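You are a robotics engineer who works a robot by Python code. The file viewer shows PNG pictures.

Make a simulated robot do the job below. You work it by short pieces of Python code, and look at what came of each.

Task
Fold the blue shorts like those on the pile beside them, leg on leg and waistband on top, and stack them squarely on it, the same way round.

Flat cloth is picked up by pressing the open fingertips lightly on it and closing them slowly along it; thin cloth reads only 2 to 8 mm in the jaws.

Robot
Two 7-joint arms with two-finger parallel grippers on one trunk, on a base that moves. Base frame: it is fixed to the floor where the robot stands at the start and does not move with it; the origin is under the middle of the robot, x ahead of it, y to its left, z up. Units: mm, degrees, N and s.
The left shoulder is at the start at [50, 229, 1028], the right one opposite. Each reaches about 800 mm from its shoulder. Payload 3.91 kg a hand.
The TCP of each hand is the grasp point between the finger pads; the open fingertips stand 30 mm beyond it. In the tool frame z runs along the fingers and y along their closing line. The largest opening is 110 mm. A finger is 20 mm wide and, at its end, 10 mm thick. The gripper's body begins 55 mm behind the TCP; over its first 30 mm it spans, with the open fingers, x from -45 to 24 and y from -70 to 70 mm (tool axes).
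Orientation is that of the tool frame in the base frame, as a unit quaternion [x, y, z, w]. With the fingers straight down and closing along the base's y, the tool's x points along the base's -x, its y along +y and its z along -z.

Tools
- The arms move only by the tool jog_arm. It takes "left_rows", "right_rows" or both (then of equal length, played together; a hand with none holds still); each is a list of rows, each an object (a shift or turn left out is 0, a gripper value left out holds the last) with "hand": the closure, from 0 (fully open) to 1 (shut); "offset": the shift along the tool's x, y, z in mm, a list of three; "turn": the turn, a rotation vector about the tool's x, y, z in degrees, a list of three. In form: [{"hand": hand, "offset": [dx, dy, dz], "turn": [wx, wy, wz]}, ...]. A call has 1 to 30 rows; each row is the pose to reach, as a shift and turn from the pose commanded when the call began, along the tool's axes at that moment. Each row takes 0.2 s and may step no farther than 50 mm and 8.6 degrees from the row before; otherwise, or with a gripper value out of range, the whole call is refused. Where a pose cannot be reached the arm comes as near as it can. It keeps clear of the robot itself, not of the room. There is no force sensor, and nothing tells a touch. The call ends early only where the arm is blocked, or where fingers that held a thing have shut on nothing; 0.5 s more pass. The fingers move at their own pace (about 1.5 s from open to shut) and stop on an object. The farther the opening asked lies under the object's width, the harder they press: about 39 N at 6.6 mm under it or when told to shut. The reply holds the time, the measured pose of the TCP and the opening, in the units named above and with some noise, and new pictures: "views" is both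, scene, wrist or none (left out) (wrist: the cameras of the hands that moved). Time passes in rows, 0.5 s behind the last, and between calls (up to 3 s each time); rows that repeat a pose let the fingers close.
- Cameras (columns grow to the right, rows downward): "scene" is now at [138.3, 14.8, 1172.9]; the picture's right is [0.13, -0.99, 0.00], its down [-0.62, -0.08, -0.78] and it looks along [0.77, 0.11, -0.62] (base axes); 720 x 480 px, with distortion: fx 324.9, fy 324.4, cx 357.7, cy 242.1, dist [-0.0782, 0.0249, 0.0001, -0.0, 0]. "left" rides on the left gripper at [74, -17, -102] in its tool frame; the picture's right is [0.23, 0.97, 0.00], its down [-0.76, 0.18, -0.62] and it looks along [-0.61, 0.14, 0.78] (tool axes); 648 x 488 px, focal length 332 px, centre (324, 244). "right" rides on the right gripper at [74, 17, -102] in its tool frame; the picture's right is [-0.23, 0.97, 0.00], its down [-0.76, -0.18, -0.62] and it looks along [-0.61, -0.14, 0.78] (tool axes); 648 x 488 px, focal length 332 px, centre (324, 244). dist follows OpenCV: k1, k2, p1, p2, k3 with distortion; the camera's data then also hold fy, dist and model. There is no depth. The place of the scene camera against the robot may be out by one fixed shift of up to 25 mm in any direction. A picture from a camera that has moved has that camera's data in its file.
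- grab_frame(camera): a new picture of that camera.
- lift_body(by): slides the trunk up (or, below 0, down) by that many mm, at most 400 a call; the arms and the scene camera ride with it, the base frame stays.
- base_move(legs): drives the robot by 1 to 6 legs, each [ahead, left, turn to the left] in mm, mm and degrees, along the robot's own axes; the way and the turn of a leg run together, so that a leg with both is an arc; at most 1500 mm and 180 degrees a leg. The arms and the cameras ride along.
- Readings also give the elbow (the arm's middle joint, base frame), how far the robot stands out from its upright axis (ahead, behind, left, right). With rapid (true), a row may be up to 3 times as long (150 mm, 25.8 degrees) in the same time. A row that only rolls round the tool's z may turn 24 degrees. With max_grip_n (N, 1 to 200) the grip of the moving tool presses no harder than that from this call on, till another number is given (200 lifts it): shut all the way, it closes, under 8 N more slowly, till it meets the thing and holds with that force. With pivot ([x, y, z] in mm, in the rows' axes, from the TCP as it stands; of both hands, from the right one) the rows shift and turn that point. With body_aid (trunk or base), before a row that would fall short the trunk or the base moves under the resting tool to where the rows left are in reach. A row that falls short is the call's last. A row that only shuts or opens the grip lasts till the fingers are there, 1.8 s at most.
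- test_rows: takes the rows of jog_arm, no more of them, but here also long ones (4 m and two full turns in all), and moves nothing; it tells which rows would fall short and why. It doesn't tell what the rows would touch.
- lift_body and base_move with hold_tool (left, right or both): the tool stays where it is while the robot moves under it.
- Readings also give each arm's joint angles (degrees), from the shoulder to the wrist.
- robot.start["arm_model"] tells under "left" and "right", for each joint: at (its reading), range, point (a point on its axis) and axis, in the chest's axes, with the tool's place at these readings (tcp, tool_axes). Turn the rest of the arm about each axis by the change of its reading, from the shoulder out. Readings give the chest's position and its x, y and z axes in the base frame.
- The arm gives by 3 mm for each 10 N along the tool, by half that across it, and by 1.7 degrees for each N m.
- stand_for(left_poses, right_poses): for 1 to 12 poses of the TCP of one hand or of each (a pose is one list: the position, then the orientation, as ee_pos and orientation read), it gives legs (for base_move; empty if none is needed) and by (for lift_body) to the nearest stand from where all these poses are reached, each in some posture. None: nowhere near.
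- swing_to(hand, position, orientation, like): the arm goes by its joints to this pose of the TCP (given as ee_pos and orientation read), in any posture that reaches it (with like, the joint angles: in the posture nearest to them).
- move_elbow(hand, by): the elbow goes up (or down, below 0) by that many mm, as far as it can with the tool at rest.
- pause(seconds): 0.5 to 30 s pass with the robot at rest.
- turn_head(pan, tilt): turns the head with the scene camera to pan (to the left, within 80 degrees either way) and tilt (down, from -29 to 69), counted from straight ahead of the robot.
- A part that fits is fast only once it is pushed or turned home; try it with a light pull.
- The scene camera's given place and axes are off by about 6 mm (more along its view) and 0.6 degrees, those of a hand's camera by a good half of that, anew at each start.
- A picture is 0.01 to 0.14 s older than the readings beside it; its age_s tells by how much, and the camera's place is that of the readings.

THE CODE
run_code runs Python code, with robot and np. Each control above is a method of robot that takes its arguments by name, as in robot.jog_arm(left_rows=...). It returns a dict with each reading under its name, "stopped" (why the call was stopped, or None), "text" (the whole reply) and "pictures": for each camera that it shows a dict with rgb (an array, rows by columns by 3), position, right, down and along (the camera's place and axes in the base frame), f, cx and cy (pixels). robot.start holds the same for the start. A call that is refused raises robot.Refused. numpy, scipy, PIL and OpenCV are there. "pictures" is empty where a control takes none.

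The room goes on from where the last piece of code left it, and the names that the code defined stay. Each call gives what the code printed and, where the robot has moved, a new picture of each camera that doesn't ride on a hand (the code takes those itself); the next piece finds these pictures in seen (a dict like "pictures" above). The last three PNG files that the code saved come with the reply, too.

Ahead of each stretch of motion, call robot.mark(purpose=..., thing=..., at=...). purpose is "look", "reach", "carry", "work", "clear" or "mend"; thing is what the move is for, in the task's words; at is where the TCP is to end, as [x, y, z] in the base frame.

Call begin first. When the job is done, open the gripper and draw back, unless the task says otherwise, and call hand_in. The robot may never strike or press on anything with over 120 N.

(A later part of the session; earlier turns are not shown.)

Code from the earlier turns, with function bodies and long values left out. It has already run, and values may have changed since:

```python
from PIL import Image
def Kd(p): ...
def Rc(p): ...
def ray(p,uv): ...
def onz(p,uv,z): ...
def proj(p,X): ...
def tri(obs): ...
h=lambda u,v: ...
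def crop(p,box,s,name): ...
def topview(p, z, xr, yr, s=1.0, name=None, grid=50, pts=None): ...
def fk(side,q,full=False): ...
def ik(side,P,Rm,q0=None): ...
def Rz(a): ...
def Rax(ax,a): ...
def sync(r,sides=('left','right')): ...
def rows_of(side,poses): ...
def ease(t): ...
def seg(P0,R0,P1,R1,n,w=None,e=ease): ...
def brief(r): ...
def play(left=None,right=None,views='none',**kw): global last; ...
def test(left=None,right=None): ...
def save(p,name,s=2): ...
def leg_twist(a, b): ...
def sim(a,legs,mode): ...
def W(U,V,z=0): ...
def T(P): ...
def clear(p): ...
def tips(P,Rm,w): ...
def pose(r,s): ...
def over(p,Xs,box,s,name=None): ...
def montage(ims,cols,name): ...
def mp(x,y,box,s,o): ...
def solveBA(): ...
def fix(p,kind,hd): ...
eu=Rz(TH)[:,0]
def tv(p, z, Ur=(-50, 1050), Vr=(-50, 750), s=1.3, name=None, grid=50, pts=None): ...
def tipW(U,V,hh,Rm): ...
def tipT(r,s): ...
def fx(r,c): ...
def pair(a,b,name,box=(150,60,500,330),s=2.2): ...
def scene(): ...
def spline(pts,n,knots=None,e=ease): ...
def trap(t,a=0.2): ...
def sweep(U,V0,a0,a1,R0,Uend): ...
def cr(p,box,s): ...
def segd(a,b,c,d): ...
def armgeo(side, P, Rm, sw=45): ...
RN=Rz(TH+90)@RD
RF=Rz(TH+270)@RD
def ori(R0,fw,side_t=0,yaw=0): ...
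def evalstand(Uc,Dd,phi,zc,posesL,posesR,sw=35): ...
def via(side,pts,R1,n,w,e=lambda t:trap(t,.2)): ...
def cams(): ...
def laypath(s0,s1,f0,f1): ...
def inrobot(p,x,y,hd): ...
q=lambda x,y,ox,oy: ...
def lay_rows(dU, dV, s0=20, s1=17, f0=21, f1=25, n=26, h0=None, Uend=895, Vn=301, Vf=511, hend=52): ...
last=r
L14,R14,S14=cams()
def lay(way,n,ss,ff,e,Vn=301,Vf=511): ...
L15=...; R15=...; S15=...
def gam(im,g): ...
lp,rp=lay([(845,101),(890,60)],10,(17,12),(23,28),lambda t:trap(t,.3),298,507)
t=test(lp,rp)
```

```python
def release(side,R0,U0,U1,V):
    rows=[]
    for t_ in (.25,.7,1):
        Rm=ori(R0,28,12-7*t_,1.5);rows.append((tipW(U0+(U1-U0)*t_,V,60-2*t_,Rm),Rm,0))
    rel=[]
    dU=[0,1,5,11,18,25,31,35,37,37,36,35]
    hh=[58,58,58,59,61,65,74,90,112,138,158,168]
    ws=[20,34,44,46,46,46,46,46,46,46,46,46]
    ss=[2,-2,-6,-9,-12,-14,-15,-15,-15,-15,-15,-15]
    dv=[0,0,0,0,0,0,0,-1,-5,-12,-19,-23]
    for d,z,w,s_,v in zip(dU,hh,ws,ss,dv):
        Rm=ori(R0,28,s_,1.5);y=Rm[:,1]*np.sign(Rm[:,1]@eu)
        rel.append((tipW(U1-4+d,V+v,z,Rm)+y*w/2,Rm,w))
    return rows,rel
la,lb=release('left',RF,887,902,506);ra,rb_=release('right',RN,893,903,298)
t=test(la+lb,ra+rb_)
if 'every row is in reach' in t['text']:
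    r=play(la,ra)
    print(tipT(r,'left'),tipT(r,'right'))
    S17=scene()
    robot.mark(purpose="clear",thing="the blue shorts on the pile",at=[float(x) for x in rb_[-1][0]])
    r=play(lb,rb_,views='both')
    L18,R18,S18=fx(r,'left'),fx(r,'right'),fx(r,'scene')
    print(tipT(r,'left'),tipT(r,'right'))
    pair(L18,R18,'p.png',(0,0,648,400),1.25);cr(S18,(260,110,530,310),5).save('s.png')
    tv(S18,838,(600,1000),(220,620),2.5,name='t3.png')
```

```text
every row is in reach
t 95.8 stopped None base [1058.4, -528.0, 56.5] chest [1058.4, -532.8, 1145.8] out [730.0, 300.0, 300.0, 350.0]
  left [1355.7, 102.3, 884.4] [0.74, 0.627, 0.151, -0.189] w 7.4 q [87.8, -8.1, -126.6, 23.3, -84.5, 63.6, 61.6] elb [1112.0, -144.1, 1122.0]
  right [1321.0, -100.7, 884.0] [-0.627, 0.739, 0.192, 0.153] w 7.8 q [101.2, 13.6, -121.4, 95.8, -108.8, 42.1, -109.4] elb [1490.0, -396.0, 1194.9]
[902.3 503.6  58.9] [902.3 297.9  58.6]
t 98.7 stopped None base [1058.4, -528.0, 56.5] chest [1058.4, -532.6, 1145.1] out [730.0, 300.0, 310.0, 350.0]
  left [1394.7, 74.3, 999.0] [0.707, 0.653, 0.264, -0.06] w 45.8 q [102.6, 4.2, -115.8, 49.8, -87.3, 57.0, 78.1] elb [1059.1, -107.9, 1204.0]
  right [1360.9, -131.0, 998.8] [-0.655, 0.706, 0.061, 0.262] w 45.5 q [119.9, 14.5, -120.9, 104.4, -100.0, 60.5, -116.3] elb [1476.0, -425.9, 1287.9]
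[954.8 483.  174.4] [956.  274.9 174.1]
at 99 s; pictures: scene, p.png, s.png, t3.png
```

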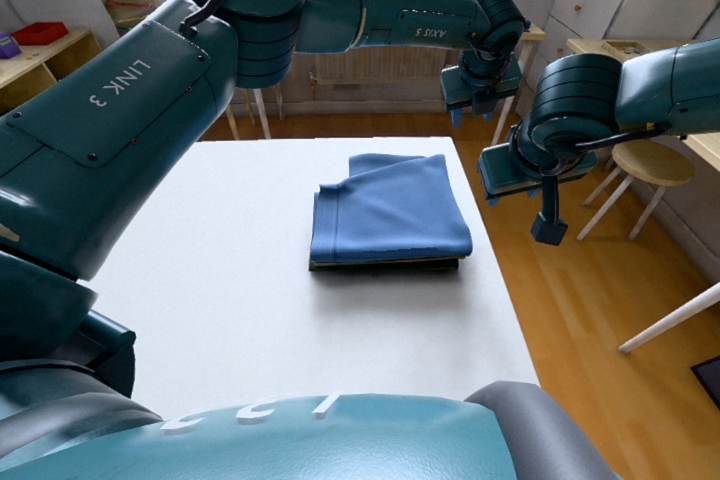

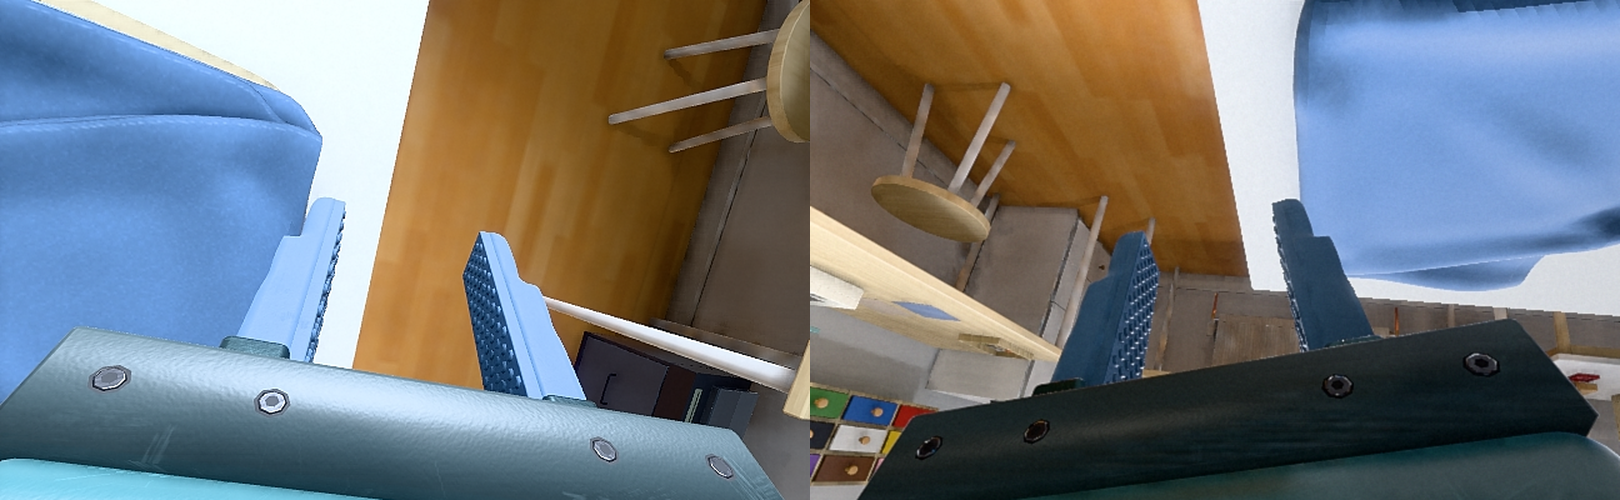

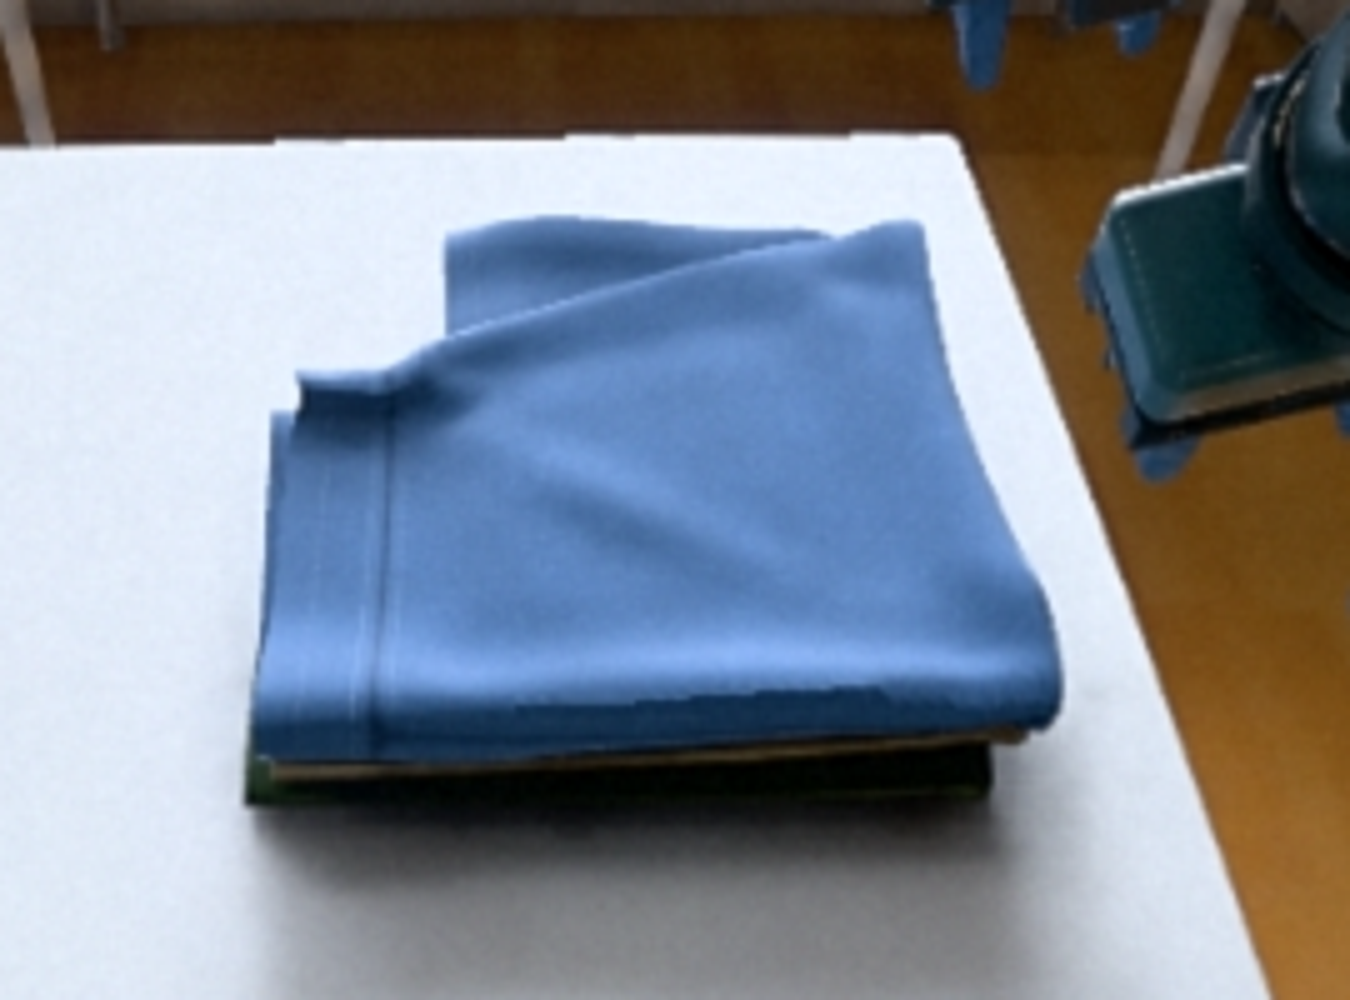

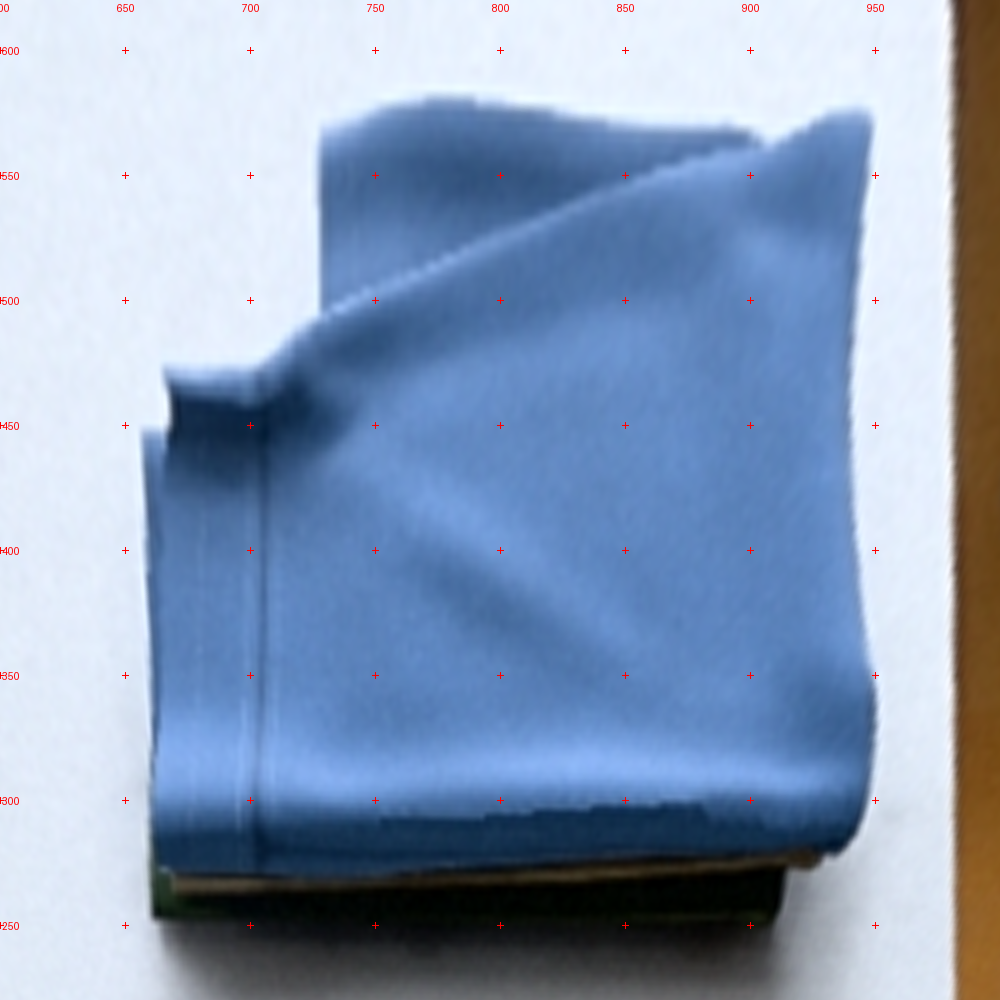

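```python
lp=via('left',[(850,420,235),(700,300,265)],ori(RF,10,0,-15),14,110);rp=via('right',[(1010,200,220),(1050,90,250)],ori(RN,10,0,-15),14,110)
t=test(lp,rp)
if 'every row is in reach' in t['text']:
    robot.mark(purpose="clear",thing="the finished pile",at=[float(x) for x in rp[-1][0]])
    r=play(lp,rp,views='both')
    L19,R19,S19=fx(r,'left'),fx(r,'right'),fx(r,'scene')
    pair(L19,R19,'p.png',(0,0,648,400),1.25)
    cream=[(668,270),(668,460),(708,462),(790,508),(935,550),(935,281),(737,556),(750,566)]
    montage([tv(S14,830,(600,1000),(220,620),2,pts=cream),tv(S18,846,(600,1000),(220,620),2,pts=cream)],2,'t3.png')
    montage([gam(cr(S14,(290,140,490,290),4),.7),gam(cr(S19,(290,140,490,290),4),.7)],2,'c1.png')
```

```text
every row is in reach
t 101.9 stopped None base [1058.4, -528.0, 56.5] chest [1058.5, -532.7, 1145.7] out [510.0, 300.0, 520.0, 530.0]
  left [1118.6, -55.7, 1093.8] [0.839, 0.537, 0.075, -0.047] w 109.9 q [131.2, 48.7, -114.7, 112.1, -72.3, 83.6, 66.5] elb [803.8, -100.8, 1282.9]
  right [1428.6, -321.9, 1079.5] [-0.538, 0.838, 0.046, 0.073] w 109.7 q [136.1, 51.2, -117.7, 123.8, -70.0, 78.4, -123.5] elb [1552.1, -617.9, 1289.1]
at 102 s; pictures: scene, p.png, t3.png, c1.png
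```

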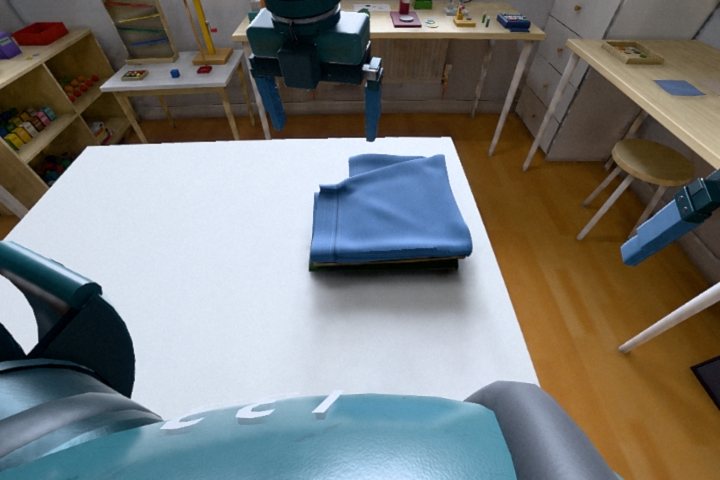

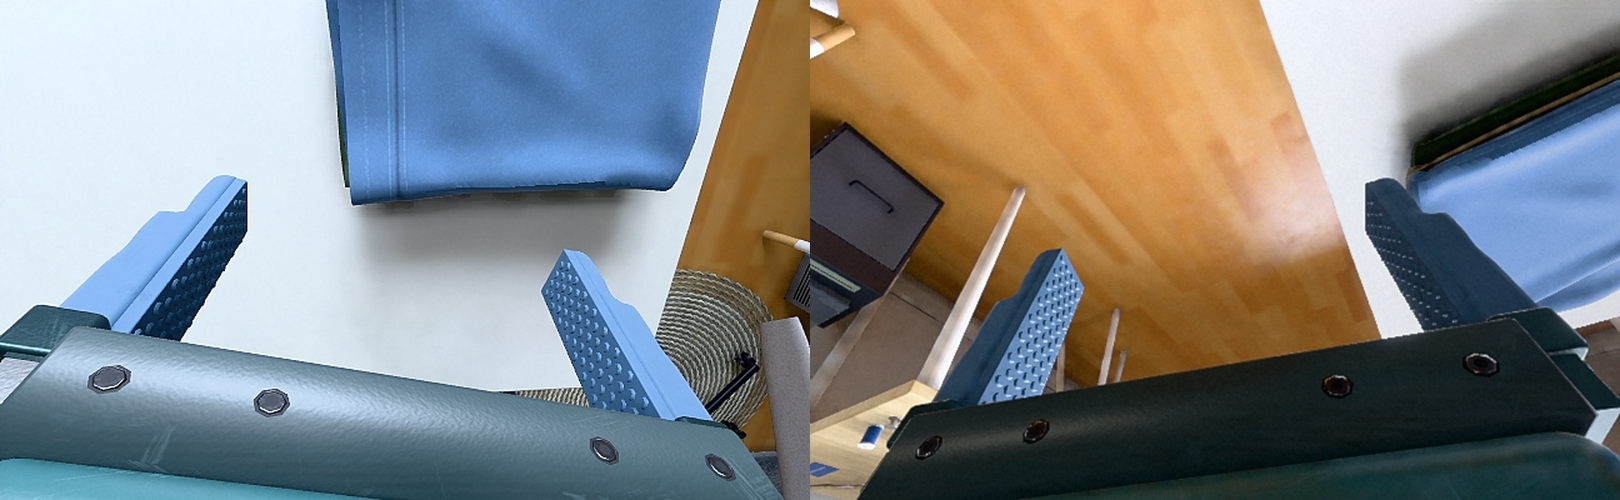

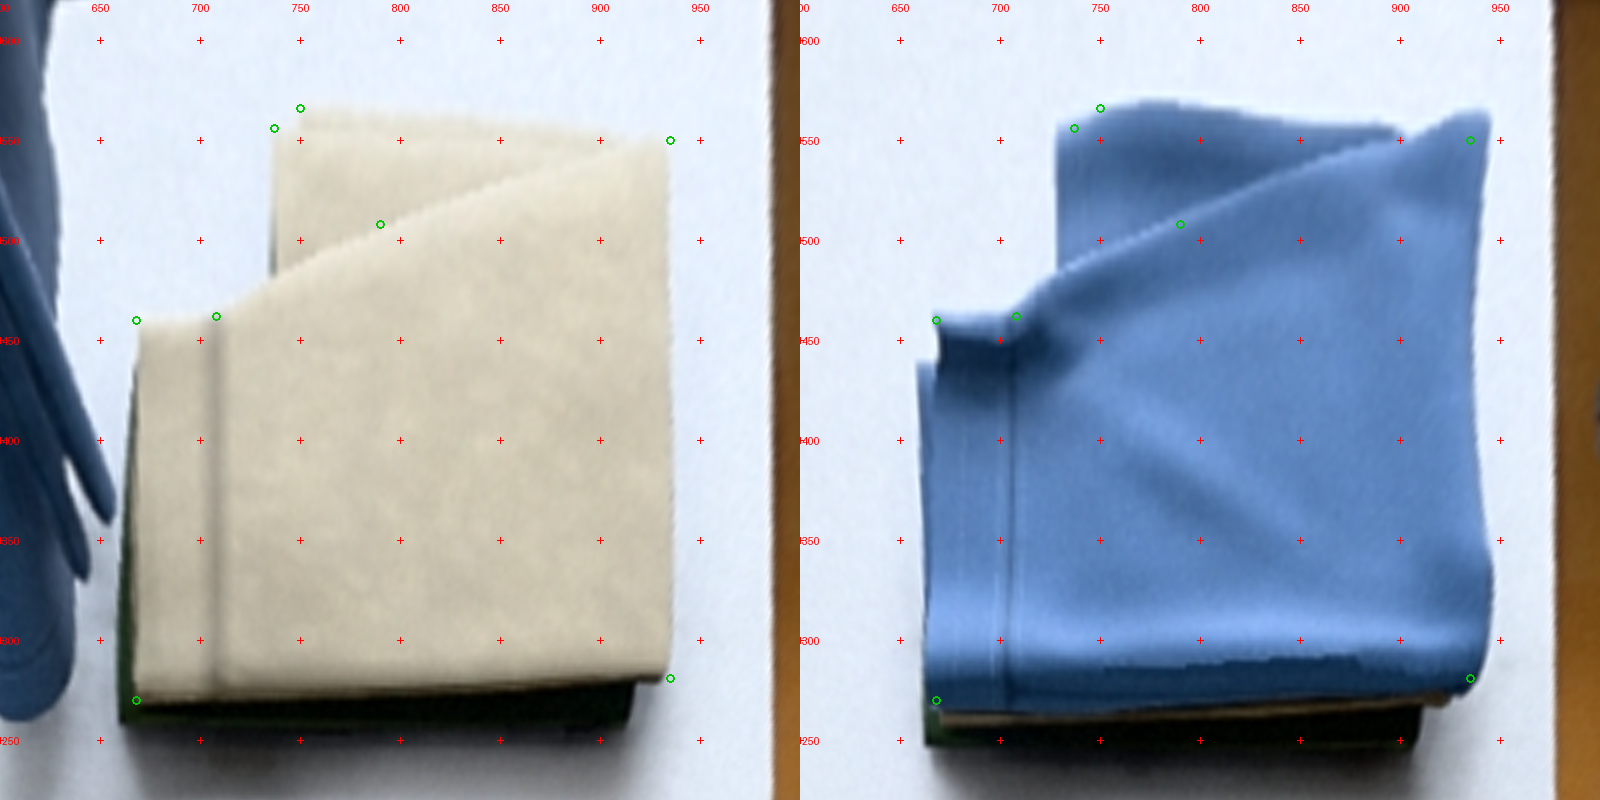

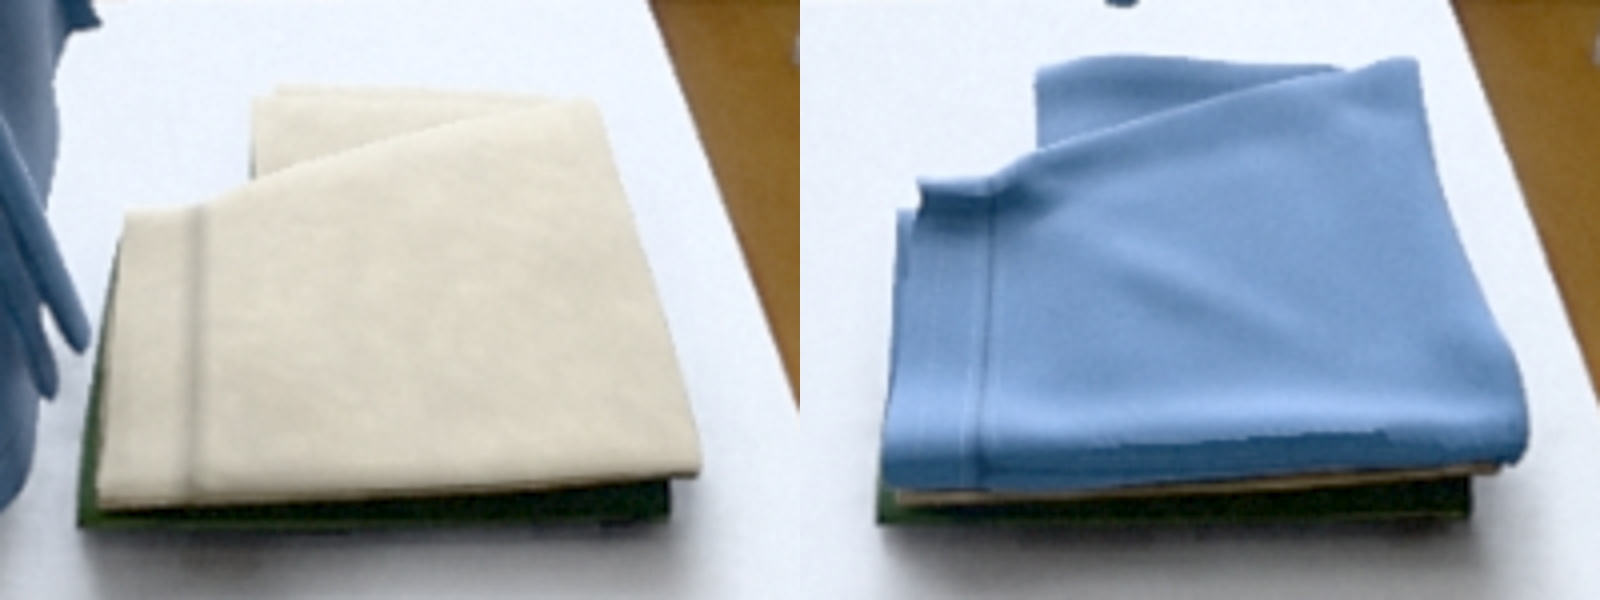

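Request:
hand_in()

```text
Handed in.
```

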